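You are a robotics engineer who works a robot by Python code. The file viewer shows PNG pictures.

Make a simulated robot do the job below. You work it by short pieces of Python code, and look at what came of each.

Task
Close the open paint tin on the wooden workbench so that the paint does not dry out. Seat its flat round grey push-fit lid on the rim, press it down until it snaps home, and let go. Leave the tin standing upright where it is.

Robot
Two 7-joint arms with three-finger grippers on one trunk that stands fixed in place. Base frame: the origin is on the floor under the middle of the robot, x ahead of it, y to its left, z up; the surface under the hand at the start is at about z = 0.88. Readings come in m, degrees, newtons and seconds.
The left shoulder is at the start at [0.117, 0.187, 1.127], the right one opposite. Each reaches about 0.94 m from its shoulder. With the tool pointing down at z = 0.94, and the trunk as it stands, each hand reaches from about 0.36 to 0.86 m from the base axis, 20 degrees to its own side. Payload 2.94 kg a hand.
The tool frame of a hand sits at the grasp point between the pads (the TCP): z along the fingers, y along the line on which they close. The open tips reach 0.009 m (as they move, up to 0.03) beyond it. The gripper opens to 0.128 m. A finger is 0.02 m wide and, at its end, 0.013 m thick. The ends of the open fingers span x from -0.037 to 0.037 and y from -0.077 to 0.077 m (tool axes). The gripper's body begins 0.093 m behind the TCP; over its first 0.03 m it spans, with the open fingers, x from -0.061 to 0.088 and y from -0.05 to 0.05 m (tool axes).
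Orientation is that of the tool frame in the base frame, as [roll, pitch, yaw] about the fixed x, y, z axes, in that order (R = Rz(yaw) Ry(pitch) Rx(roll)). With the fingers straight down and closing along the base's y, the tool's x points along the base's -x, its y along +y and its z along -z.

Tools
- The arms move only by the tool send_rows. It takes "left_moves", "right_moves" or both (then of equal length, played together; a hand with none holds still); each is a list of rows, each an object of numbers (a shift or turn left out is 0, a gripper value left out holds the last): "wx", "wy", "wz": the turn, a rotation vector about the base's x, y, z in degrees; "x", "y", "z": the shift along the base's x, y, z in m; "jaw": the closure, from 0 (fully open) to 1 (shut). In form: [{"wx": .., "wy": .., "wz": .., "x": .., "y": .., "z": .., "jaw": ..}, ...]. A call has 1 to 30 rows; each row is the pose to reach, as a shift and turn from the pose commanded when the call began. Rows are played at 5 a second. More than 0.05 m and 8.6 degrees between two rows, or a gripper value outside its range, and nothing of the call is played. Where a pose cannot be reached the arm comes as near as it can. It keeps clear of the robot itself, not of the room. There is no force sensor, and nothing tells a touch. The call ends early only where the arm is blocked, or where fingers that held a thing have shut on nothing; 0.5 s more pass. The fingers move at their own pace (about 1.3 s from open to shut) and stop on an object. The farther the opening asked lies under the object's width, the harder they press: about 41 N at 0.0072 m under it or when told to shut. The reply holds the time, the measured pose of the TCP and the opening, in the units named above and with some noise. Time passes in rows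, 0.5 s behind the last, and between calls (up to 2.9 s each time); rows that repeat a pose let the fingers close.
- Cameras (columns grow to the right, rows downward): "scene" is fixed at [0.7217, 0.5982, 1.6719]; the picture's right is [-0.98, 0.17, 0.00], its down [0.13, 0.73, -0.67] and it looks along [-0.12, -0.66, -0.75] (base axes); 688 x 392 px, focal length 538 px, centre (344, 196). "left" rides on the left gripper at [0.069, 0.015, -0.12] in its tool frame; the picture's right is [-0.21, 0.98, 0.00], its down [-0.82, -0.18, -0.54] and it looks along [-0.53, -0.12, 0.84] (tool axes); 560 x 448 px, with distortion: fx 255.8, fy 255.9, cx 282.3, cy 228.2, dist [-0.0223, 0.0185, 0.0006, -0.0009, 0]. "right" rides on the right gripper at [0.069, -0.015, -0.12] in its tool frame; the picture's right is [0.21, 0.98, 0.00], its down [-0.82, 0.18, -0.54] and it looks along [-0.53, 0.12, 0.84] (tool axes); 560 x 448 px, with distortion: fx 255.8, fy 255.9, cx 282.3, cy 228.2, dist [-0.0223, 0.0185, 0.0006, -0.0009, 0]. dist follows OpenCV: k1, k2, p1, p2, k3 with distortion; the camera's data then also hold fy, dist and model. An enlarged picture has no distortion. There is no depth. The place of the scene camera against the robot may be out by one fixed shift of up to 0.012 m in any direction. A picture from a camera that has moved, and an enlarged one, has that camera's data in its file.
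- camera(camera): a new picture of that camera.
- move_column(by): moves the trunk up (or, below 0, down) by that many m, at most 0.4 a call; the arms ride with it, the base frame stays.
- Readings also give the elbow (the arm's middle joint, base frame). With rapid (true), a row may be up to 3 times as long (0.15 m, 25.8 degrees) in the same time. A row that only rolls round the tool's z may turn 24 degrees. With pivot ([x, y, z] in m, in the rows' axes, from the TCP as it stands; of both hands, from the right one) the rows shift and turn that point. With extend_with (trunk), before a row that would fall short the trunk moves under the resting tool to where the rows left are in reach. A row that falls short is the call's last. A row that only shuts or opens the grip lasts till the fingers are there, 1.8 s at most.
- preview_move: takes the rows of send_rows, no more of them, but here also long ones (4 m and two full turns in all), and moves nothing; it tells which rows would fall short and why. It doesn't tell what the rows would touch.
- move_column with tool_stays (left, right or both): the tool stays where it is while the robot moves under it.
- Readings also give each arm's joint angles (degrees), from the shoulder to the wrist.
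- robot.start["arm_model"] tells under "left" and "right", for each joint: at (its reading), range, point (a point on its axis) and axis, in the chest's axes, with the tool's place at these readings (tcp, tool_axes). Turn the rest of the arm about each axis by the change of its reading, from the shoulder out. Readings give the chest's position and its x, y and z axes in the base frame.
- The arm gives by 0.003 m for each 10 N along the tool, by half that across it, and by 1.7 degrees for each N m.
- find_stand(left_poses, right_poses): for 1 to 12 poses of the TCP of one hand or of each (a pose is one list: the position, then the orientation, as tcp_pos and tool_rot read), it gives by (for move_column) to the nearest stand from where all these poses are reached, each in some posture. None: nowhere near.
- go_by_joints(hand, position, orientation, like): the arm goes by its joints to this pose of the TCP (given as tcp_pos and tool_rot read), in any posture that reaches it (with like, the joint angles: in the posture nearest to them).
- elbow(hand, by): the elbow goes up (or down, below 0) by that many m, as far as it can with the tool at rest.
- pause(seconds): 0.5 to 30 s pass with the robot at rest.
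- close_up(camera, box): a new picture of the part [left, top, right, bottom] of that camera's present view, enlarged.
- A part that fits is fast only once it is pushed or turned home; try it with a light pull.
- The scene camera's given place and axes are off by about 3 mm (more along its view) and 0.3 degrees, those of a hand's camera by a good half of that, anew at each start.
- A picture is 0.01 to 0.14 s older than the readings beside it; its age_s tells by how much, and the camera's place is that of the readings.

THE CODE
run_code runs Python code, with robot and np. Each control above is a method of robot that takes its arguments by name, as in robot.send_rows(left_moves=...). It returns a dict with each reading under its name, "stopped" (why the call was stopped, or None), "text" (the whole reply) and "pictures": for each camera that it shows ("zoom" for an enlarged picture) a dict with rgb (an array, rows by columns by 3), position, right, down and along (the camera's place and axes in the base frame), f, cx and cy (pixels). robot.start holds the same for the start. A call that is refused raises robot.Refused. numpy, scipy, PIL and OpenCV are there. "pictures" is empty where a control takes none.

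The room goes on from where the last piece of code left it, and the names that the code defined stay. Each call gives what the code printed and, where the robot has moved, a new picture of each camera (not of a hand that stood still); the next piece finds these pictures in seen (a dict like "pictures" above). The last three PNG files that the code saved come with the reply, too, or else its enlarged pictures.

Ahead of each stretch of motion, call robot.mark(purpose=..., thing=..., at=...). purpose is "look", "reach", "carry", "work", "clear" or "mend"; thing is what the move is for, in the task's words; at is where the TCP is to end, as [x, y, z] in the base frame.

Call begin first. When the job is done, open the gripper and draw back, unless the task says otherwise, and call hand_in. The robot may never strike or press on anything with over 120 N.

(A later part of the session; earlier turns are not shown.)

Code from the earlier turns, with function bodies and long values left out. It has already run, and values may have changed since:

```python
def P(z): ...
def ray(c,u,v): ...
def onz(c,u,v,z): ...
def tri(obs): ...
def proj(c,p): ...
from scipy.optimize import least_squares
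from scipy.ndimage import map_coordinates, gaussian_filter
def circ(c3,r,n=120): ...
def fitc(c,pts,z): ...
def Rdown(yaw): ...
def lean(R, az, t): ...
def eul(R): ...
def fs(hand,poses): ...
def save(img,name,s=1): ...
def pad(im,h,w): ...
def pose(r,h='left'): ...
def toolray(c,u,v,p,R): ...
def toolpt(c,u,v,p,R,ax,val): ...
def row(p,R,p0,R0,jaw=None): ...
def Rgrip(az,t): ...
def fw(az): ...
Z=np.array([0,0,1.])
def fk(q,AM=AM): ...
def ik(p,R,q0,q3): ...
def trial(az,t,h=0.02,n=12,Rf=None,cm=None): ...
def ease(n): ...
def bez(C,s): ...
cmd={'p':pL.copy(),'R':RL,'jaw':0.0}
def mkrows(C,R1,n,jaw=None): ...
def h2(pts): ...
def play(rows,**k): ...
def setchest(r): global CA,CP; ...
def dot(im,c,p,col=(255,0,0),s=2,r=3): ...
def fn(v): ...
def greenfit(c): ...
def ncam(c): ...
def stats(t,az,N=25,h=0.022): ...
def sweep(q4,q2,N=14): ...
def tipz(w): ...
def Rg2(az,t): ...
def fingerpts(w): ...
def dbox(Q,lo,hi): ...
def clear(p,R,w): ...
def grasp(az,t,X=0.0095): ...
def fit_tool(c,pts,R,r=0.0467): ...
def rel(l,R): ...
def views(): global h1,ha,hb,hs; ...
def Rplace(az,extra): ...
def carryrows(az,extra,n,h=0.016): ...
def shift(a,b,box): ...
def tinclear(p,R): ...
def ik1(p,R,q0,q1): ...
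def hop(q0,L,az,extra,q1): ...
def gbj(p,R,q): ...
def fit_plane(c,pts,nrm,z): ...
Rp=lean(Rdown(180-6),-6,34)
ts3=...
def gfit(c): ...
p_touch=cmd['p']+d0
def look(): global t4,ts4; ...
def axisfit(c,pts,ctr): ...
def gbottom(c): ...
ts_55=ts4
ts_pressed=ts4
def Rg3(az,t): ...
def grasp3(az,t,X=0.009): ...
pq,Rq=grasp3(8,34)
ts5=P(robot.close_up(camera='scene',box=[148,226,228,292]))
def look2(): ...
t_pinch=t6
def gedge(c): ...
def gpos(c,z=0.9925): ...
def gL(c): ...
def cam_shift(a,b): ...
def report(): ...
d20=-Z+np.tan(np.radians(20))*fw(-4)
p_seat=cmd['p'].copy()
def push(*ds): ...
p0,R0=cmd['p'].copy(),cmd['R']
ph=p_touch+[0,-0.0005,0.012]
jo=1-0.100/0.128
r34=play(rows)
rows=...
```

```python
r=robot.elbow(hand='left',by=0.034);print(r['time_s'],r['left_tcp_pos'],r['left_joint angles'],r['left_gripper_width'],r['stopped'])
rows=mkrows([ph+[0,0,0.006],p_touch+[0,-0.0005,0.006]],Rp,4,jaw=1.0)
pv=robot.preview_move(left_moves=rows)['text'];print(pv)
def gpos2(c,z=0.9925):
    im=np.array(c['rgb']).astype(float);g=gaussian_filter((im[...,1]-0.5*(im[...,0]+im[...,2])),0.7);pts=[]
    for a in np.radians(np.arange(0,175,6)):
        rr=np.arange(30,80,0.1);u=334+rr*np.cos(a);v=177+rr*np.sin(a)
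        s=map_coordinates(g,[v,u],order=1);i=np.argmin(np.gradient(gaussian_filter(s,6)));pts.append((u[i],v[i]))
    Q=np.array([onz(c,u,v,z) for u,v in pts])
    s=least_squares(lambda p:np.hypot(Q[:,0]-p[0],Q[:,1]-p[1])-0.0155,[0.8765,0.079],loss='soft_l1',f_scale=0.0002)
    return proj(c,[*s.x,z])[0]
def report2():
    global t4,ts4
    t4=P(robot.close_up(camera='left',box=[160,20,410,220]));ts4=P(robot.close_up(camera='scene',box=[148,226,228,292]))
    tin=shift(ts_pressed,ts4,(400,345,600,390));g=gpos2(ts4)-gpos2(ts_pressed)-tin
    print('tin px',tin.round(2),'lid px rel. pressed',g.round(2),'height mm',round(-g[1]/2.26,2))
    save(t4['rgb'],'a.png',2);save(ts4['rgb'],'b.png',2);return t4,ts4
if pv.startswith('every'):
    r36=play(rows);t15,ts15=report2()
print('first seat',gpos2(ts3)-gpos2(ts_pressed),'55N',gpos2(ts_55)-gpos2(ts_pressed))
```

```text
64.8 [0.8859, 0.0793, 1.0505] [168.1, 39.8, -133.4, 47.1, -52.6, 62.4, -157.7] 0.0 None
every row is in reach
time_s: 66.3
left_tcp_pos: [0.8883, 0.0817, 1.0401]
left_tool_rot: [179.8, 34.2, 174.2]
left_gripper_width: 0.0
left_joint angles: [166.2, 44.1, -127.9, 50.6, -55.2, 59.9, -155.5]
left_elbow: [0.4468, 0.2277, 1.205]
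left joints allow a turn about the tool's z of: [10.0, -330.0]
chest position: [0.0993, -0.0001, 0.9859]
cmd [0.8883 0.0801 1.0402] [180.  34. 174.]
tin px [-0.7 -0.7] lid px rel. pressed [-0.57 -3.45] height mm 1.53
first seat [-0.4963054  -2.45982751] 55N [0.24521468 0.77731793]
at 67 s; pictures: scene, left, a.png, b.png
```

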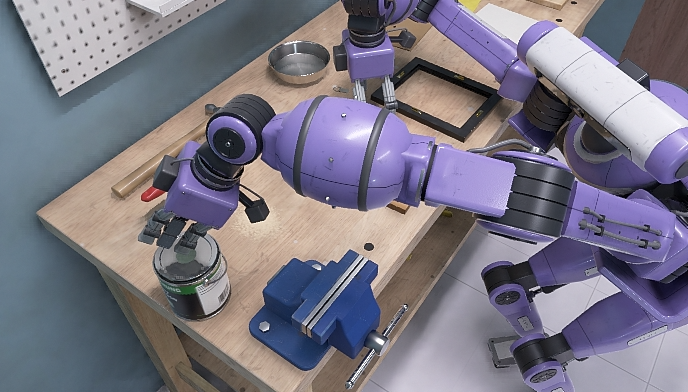

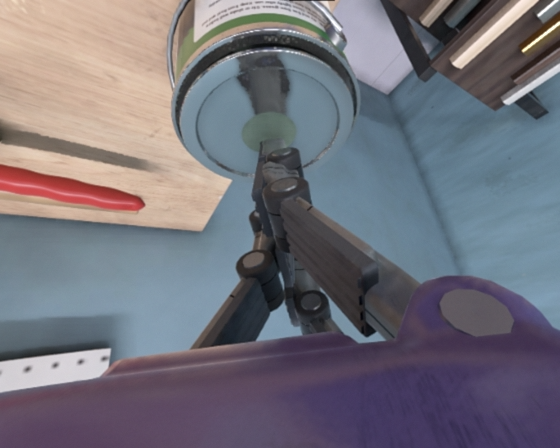

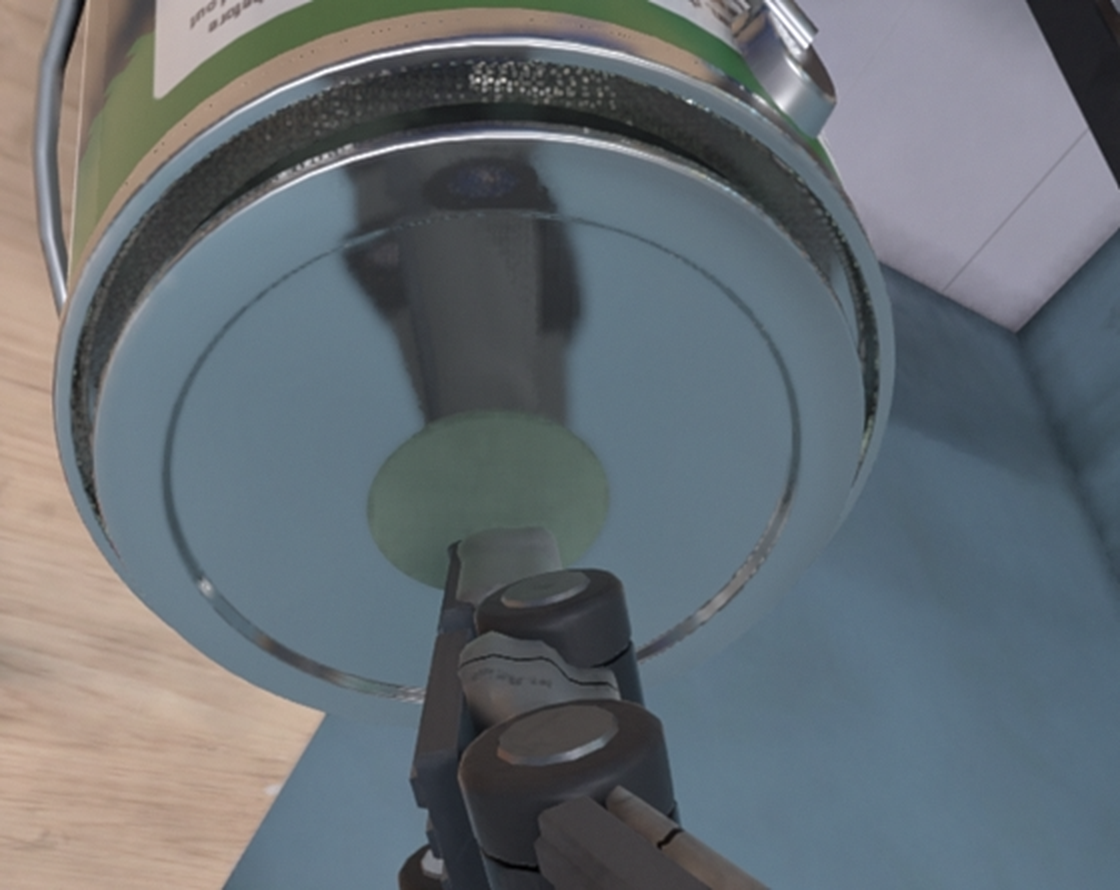

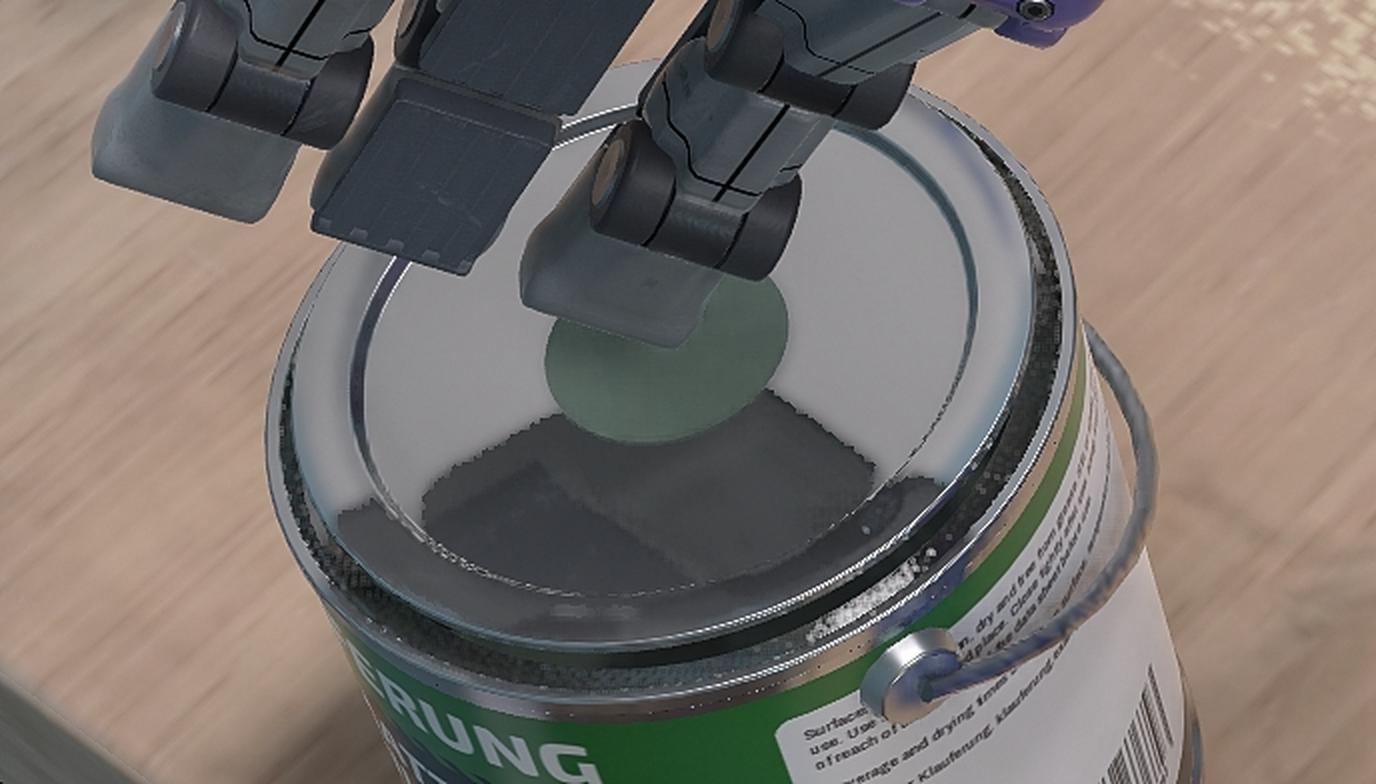

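```python
d0=np.array([-0.001,-0.001,-0.0045]);p_touch2=cmd['p']+d0
robot.mark(purpose='work',thing='lid',at=[float(x) for x in p_touch2+0.012*d20])
r37=play([dict(zip('xyz',map(float,d))) for d in (d0,d0+0.004*d20,d0+0.008*d20,d0+0.012*d20)])
t16,ts16=report2()
```

```text
time_s: 67.8
left_tcp_pos: [0.8871, 0.0808, 1.0352]
left_tool_rot: [-179.9, 33.9, 174.3]
left_gripper_width: 0.0
left_joint angles: [163.7, 45.2, -122.5, 50.6, -60.2, 61.5, -154.0]
left_elbow: [0.4525, 0.2339, 1.1919]
left joints allow a turn about the tool's z of: [20.0, -330.0]
chest position: [0.0989, 0.0002, 0.9879]
cmd [0.8917 0.0788 1.0237] [180.  34. 174.]
tin px [-0.81 -0.75] lid px rel. pressed [-0.56 -3.38] height mm 1.5
at 68 s; pictures: scene, left, a.png, b.png
```

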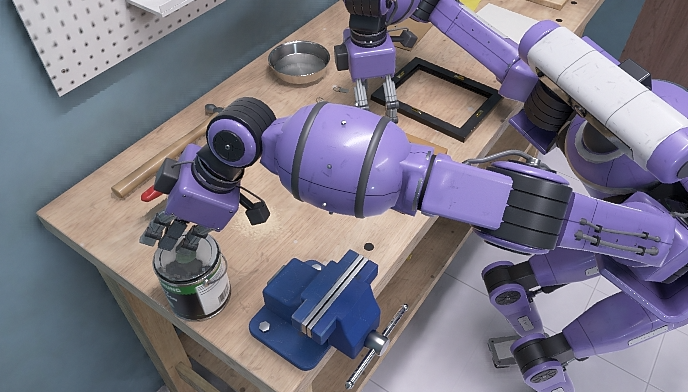

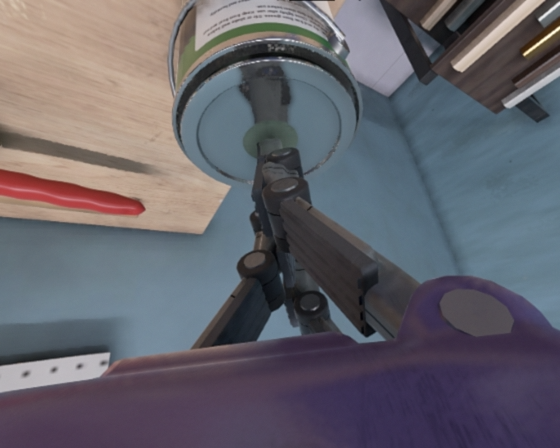

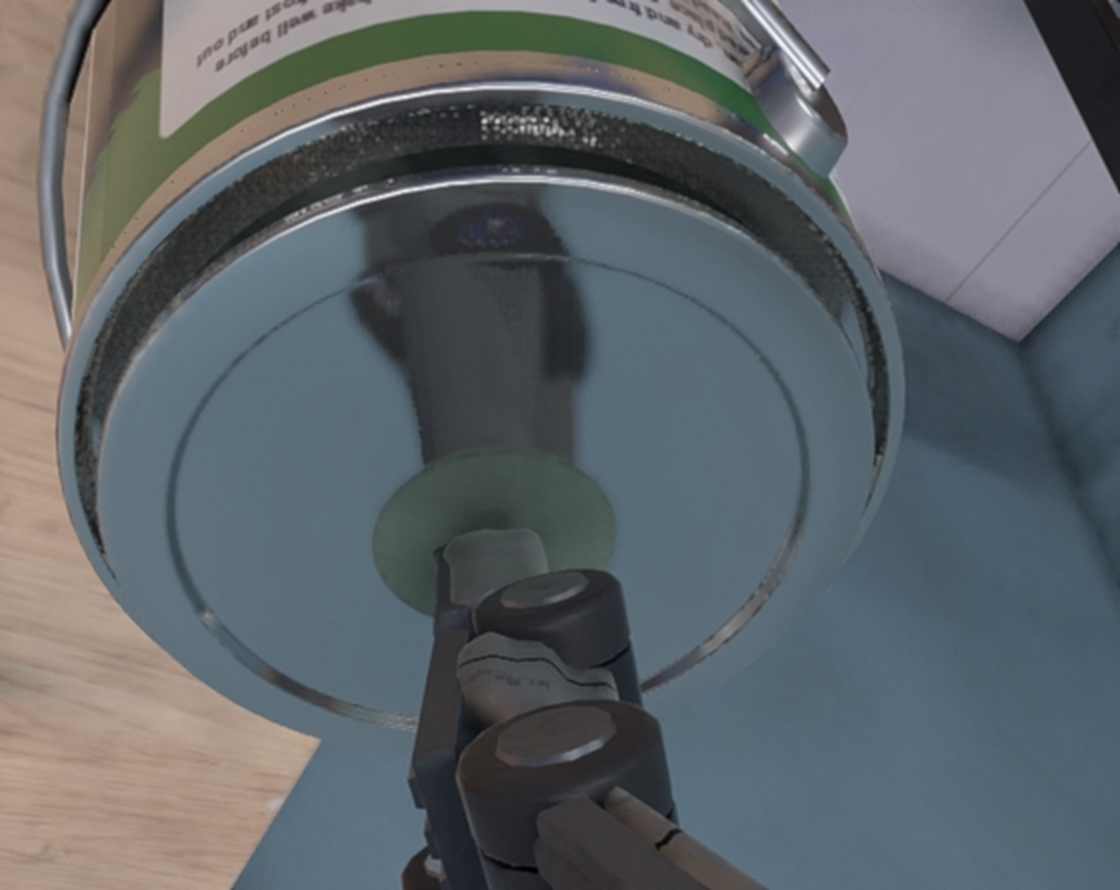

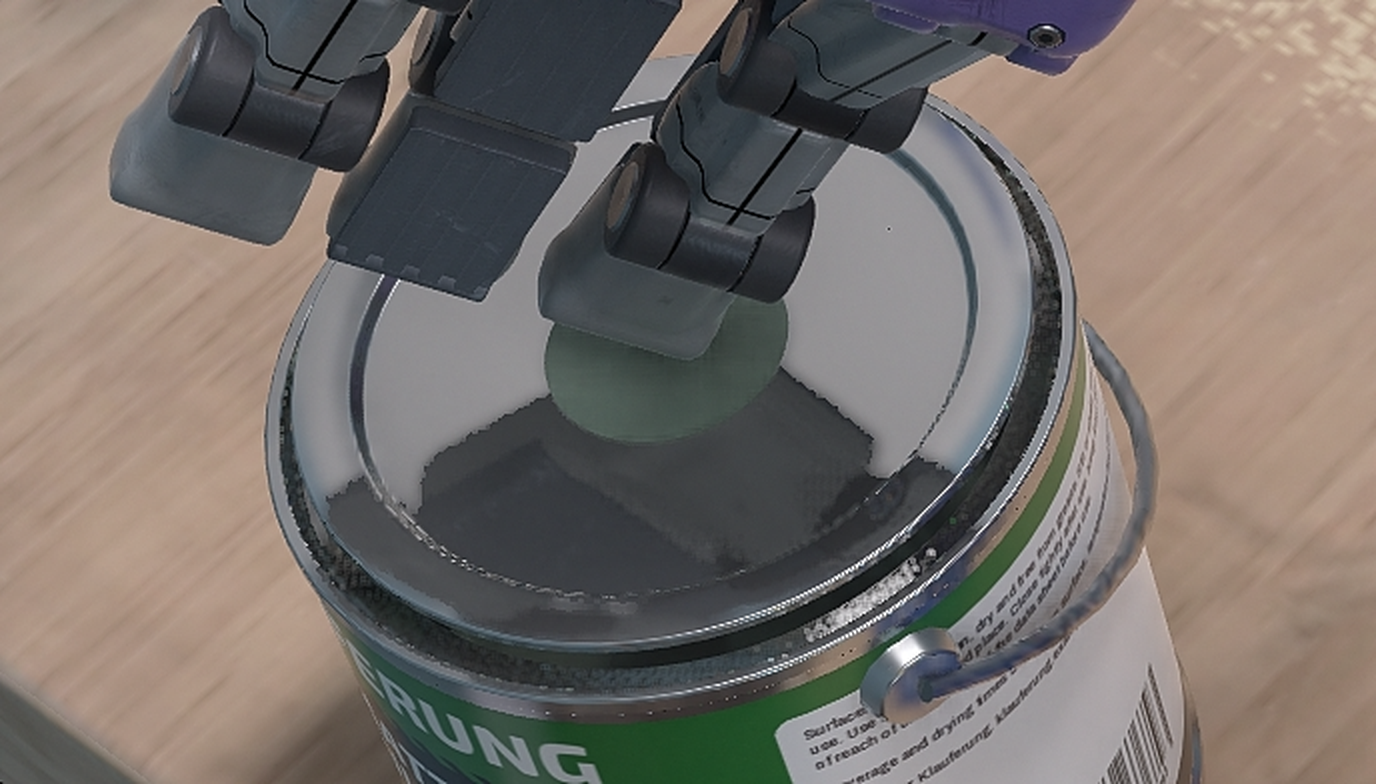

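```python
r38=push(0.003,0.0055)
t17,ts17=report2()
```

```text
time_s: 70.9
left_tcp_pos: [0.888, 0.0825, 1.0337]
left_tool_rot: [180.0, 33.9, 174.1]
left_gripper_width: 0.0
left_joint angles: [162.8, 45.6, -120.1, 50.2, -62.4, 62.6, -153.8]
left_elbow: [0.4536, 0.2337, 1.1902]
left joints allow a turn about the tool's z of: [20.0, -330.0]
chest position: [0.0977, -0.0006, 0.9858]
cmd [0.8937 0.0786 1.0182] [180.  34. 174.]
tin px [-1.06 -0.87] lid px rel. pressed [-0.51 -3.33] height mm 1.47
at 71 s; pictures: scene, a.png, b.png
```

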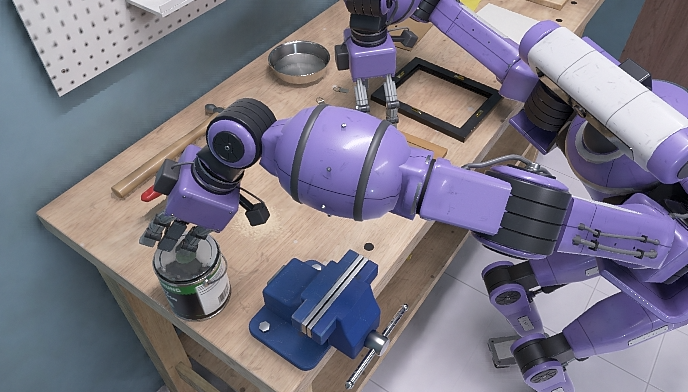

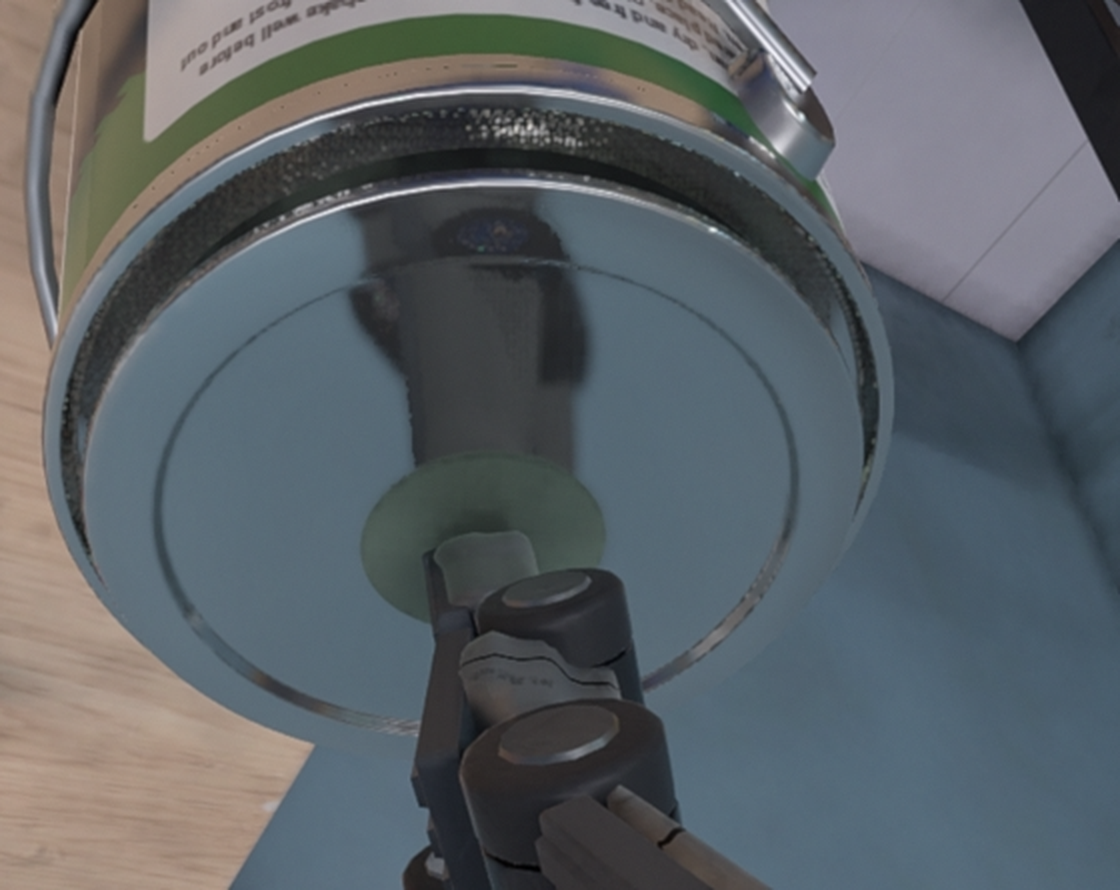

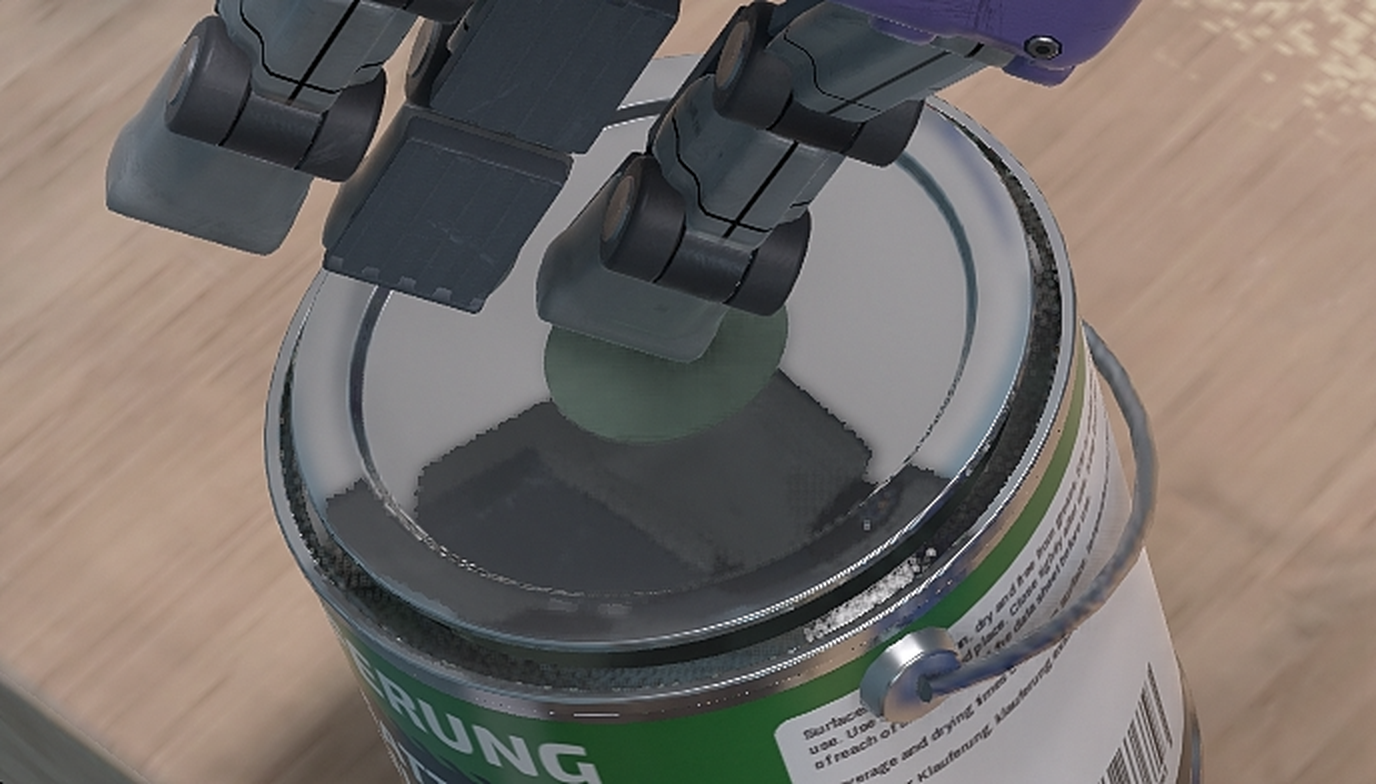

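```python
r39=play([dict(zip('xyz',map(float,d))) for d in (0.0035*d20+[-0.0005,0.002,0],0.007*d20+[-0.001,0.0035,0])])
t18,ts18=report2()
```

```text
time_s: 74.0
left_tcp_pos: [0.8907, 0.0897, 1.0307]
left_tool_rot: [179.9, 34.2, 174.2]
left_gripper_width: 0.0
left_joint angles: [162.3, 46.0, -120.0, 50.2, -62.7, 62.0, -154.1]
left_elbow: [0.4555, 0.2366, 1.1875]
left joints allow a turn about the tool's z of: [10.0, -330.0]
chest position: [0.0975, -0.0002, 0.9858]
cmd [0.8952 0.082  1.0112] [180.  34. 174.]
tin px [-1.32 -1.26] lid px rel. pressed [-0.07 -3.04] height mm 1.35
at 74 s; pictures: scene, left, a.png, b.png
```

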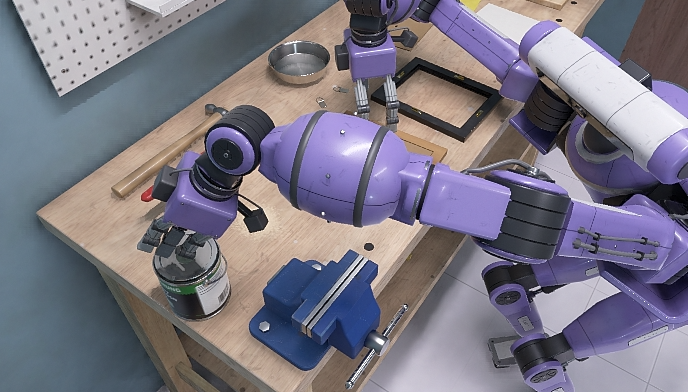

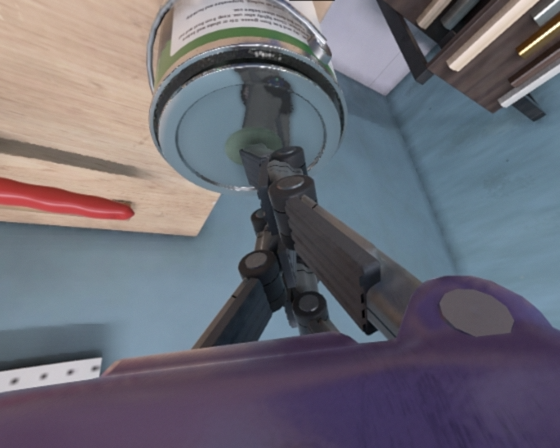

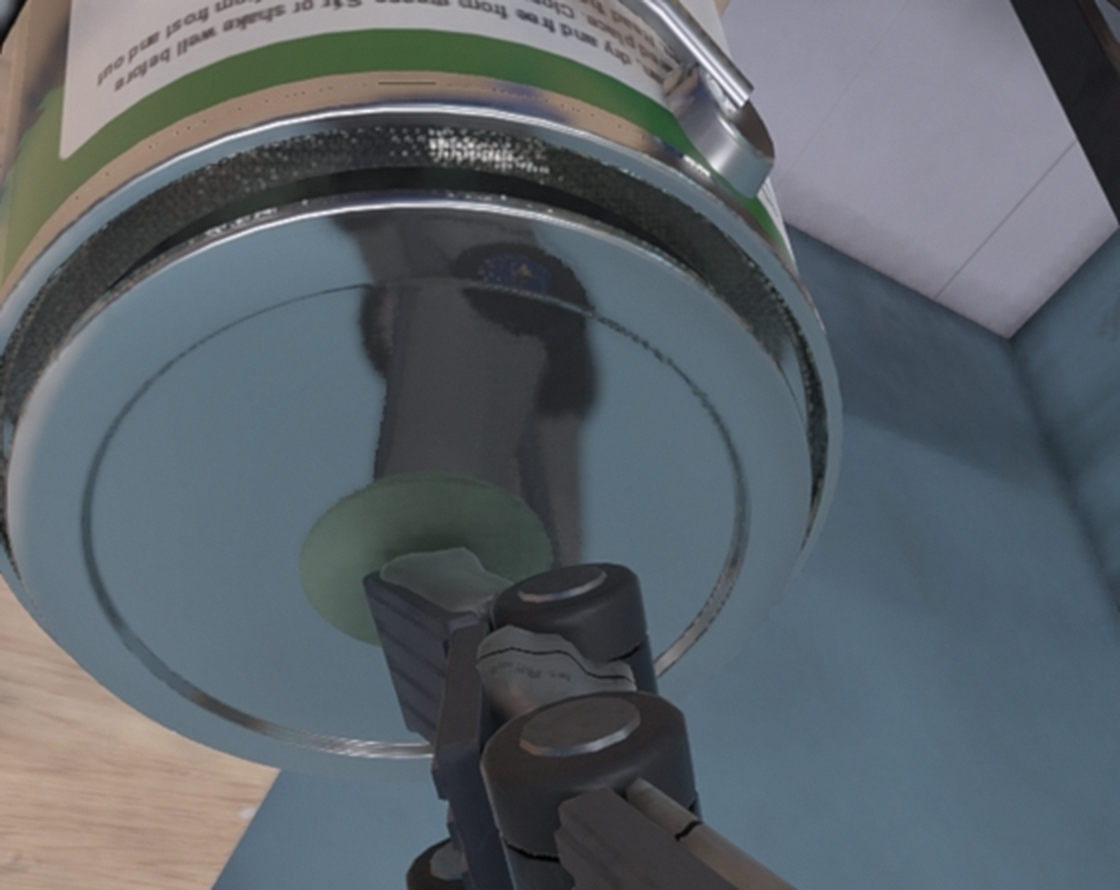

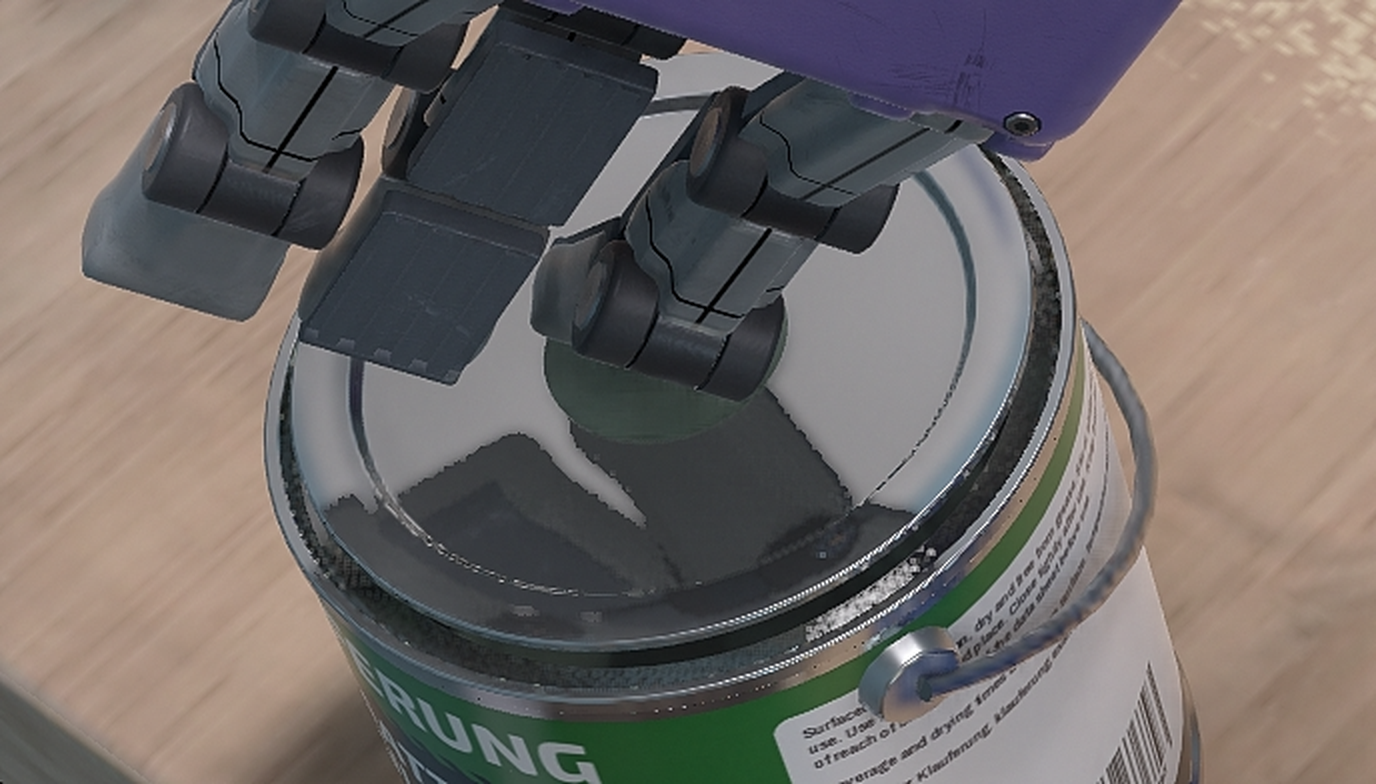

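```python
robot.mark(purpose='mend',thing='lid',at=[float(x) for x in p_seat+[0,0,0.002]])
p0,R0=cmd['p'].copy(),cmd['R']
pts=[p_touch2+0.012*d20+[0,0.003,0],p_touch2+0.002*d20+[0,0.001,0],p_touch2+[0,0,0.012],p_touch2+[-0.004,0,0.024],p_touch2+[-0.006,0,0.028]]
r40=play([row(p,R0,p0,R0) for p in pts]);t19,ts19=report2()
```

```text
time_s: 76.0
left_tcp_pos: [0.8819, 0.0783, 1.0627]
left_tool_rot: [179.8, 34.1, 174.1]
left_gripper_width: 0.0
left_joint angles: [161.0, 47.3, -107.8, 49.6, -72.2, 69.6, -152.2]
left_elbow: [0.4546, 0.2444, 1.1831]
left joints allow a turn about the tool's z of: [10.0, -330.0]
chest position: [0.1006, 0.0002, 0.9873]
cmd [0.8813 0.0791 1.0637] [180.  34. 174.]
tin px [ 1.7  -5.56] lid px rel. pressed [-1.35 -2.95] height mm 1.3
at 76 s; pictures: scene, left, a.png, b.png
```

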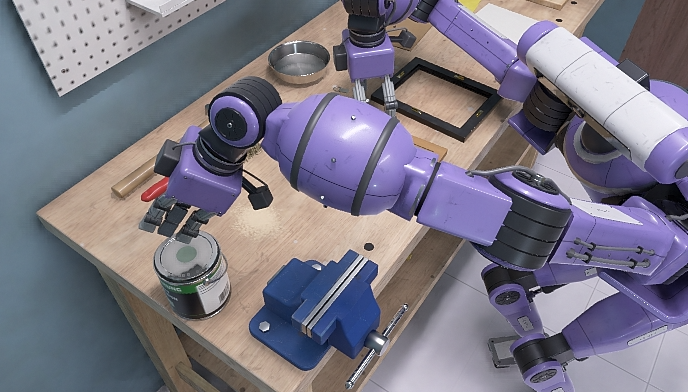

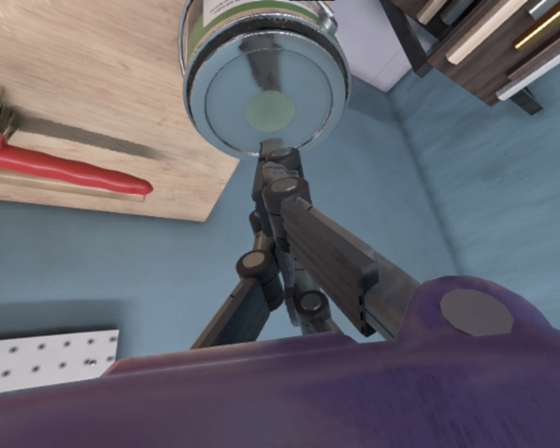

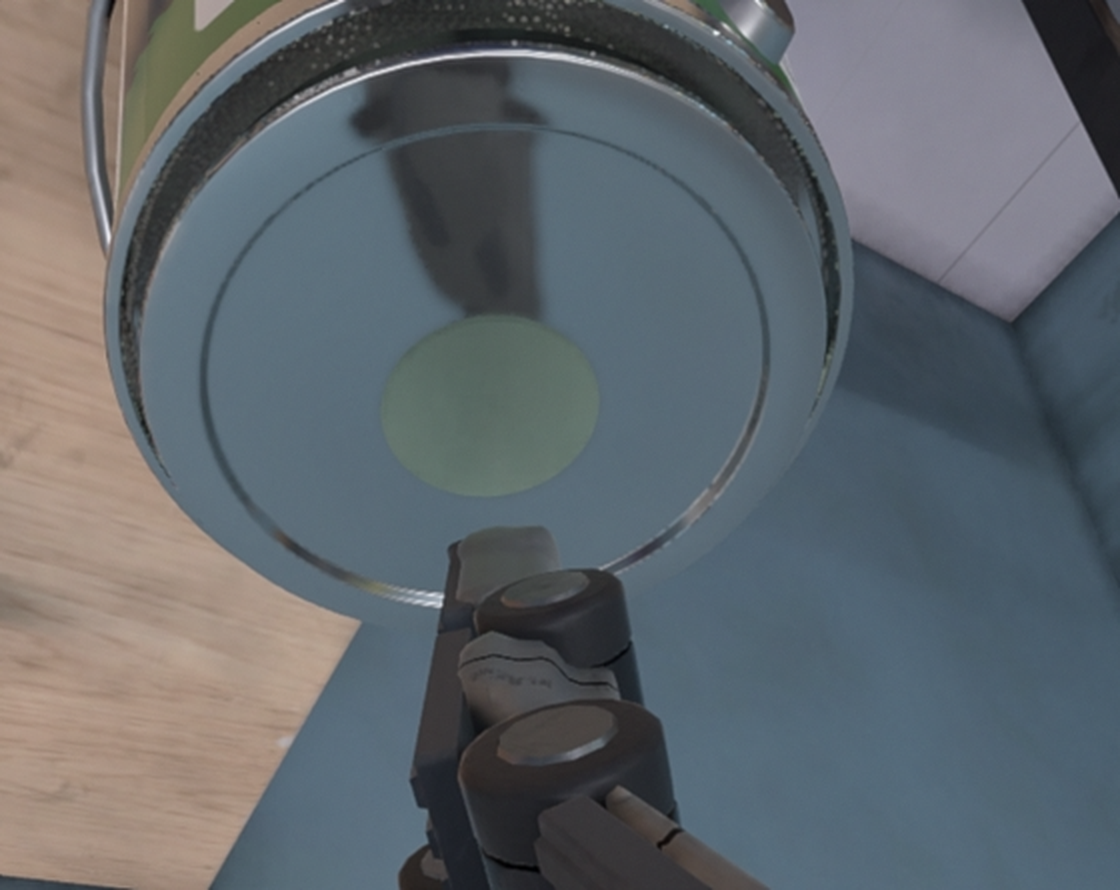

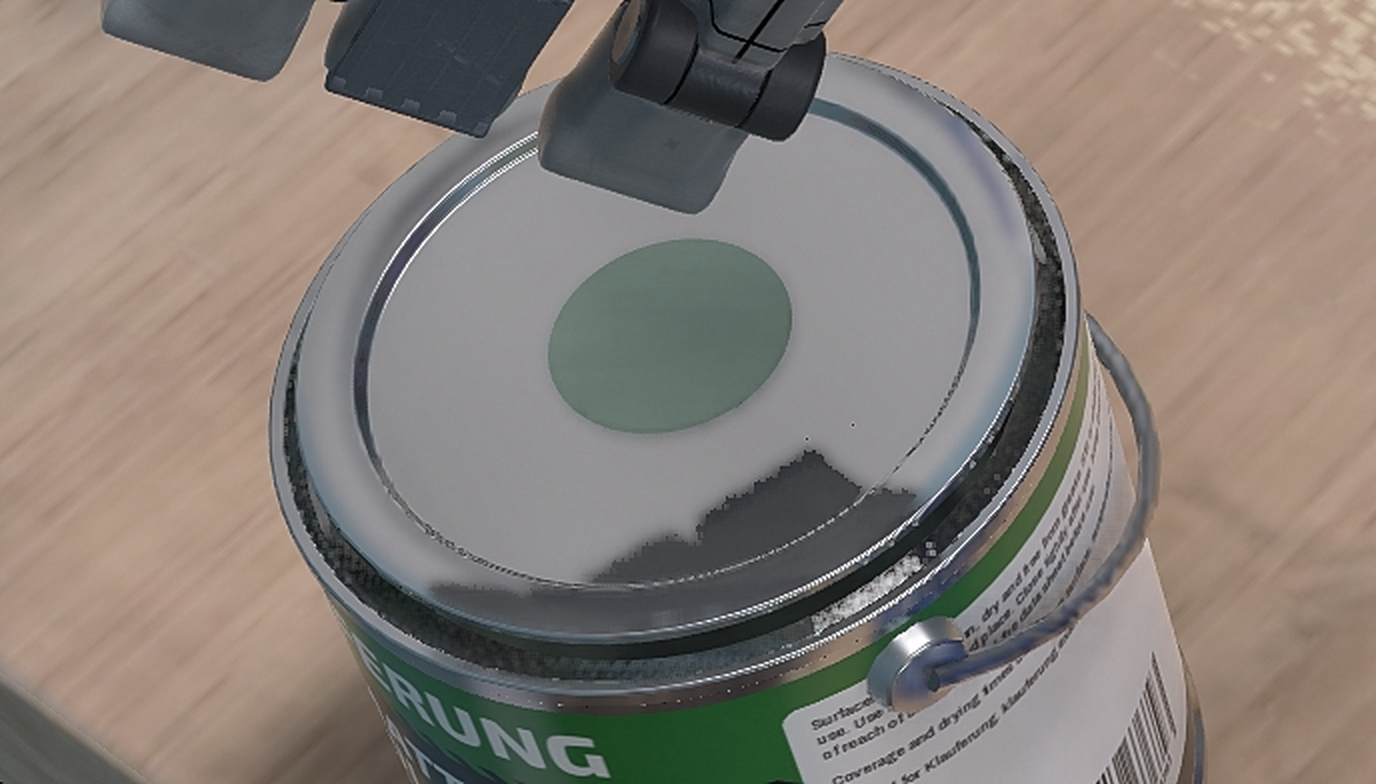

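```python
pq2=p_seat+[-0.0008,-0.0013,0.0013]
r=robot.elbow(hand='left',by=0.036);print(r['time_s'],r['left_tcp_pos'],r['left_joint angles'],r['stopped'])
rows=mkrows([cmd['p'],pq2+0.038*Z,pq2],Rq,9,jaw=1-0.101/0.128)
pv=robot.preview_move(left_moves=rows)['text'];print(pv)
if pv.startswith('every'):
    r41=play(rows);t20,ts20=report()
    if not r41['stopped'] and r41['left_gripper_width']>0.099 and np.linalg.norm(gL(t20)-gL(t_pinch))<8:
        r42=play([dict(jaw=1-0.0905/0.128)]);t21,ts21=report()
```

```text
79.3 [0.8809, 0.0783, 1.0628] [168.9, 43.0, -131.0, 49.3, -51.2, 61.2, -157.1] None
every row is in reach
time_s: 81.8
left_tcp_pos: [0.8866, 0.0796, 1.0219]
left_tool_rot: [169.9, 32.8, 169.3]
left_gripper_width: 0.101
left_joint angles: [166.3, 40.5, -130.7, 51.3, -60.1, 61.8, -153.2]
left_elbow: [0.4515, 0.2039, 1.2034]
left joints allow a turn about the tool's z of: [20.0, -330.0]
chest position: [0.1001, 0.0002, 0.9874]
cmd [0.8868 0.0789 1.0224] [169.65  32.57 169.26]
tin px [ 1.68 -5.53] lid px rel. pressed [-1.62 -3.22] => height mm 1.42 hand vs tin since pinch [-1.36  1.65  1.38] lid in hand [-4.59  4.09]
time_s: 82.7
left_tcp_pos: [0.8846, 0.0785, 1.0226]
left_tool_rot: [169.9, 32.9, 169.1]
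left_gripper_width: 0.0946
left_joint angles: [166.4, 40.6, -130.6, 51.5, -60.2, 61.6, -153.2]
left_elbow: [0.4472, 0.2053, 1.2036]
left joints allow a turn about the tool's z of: [20.0, -330.0]
chest position: [0.1001, -0.0002, 0.9874]
cmd [0.8868 0.0789 1.0224] [169.65  32.57 169.26]
tin px [ 1.6  -4.73] lid px rel. pressed [-2.17 -2.83] => height mm 1.25 hand vs tin since pinch [-1.59  0.17  1.46] lid in hand [2.9  1.49]
at 83 s; pictures: scene, left, a.png, b.png
```

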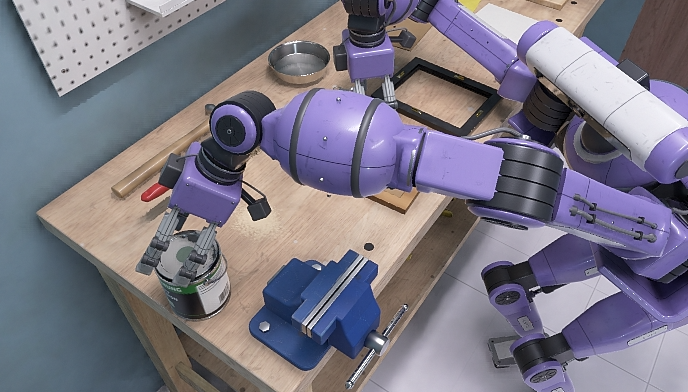

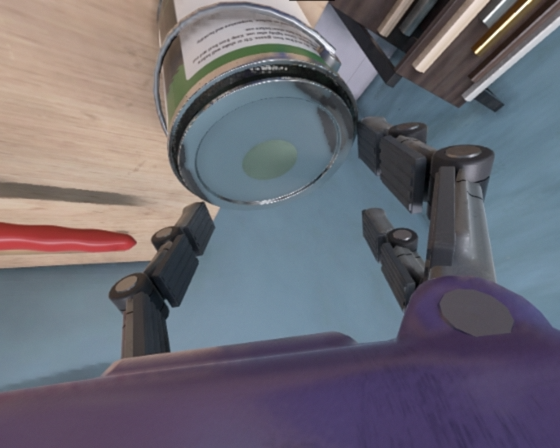

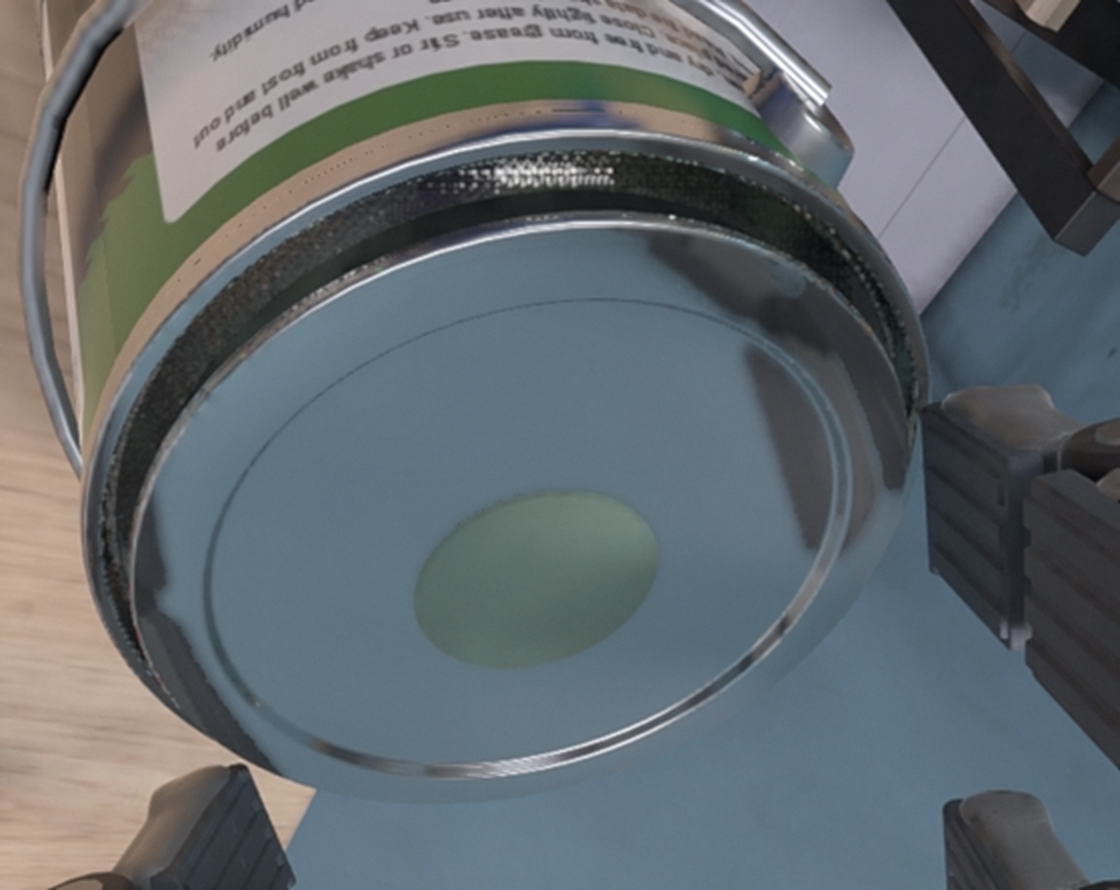

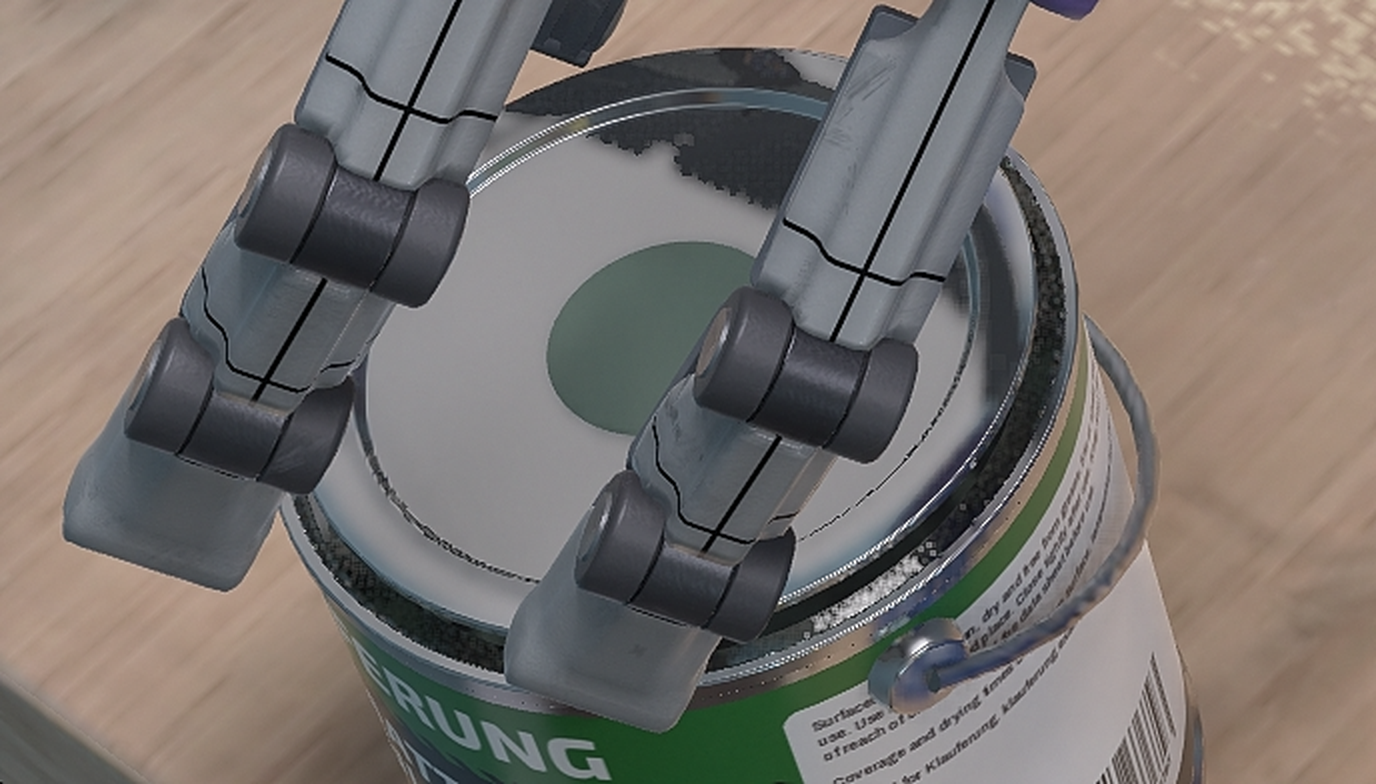

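```python
t_ref,ts_ref=t21,ts21
rows=[dict(z=z) for z in (0.006,0.018,0.028,0.030,0.024,0.012,0.005,0.003)]
pv=robot.preview_move(left_moves=rows)['text'];print(pv)
r43=play(rows)
t22,ts22=report();print('since this pinch',cam_shift(t_ref,t22),gL(t22)-gL(t_ref),gpos(ts22)-gpos(ts_ref))
```

```text
every row is in reach
time_s: 84.8
left_tcp_pos: [0.8868, 0.081, 1.0245]
left_tool_rot: [169.4, 32.8, 168.9]
left_gripper_width: 0.0944
left_joint angles: [164.0, 42.3, -123.2, 51.3, -67.3, 64.9, -151.9]
left_elbow: [0.454, 0.2156, 1.1915]
left joints allow a turn about the tool's z of: [20.0, -330.0]
chest position: [0.1004, 0.0001, 0.9871]
cmd [0.8868 0.0789 1.0254] [169.65  32.57 169.26]
tin px [0.24 2.3 ] lid px rel. pressed [-4.1  -6.82] => height mm 3.02 hand vs tin since pinch [-1.54  0.3   4.15] lid in hand [ 2.76 -0.27]
since this pinch (array([-0.1 ,  0.33,  2.31]), 73, np.float64(0.25)) [-0.14 -1.76] [-3.29  3.04]
at 85 s; pictures: scene, a.png, b.png
```

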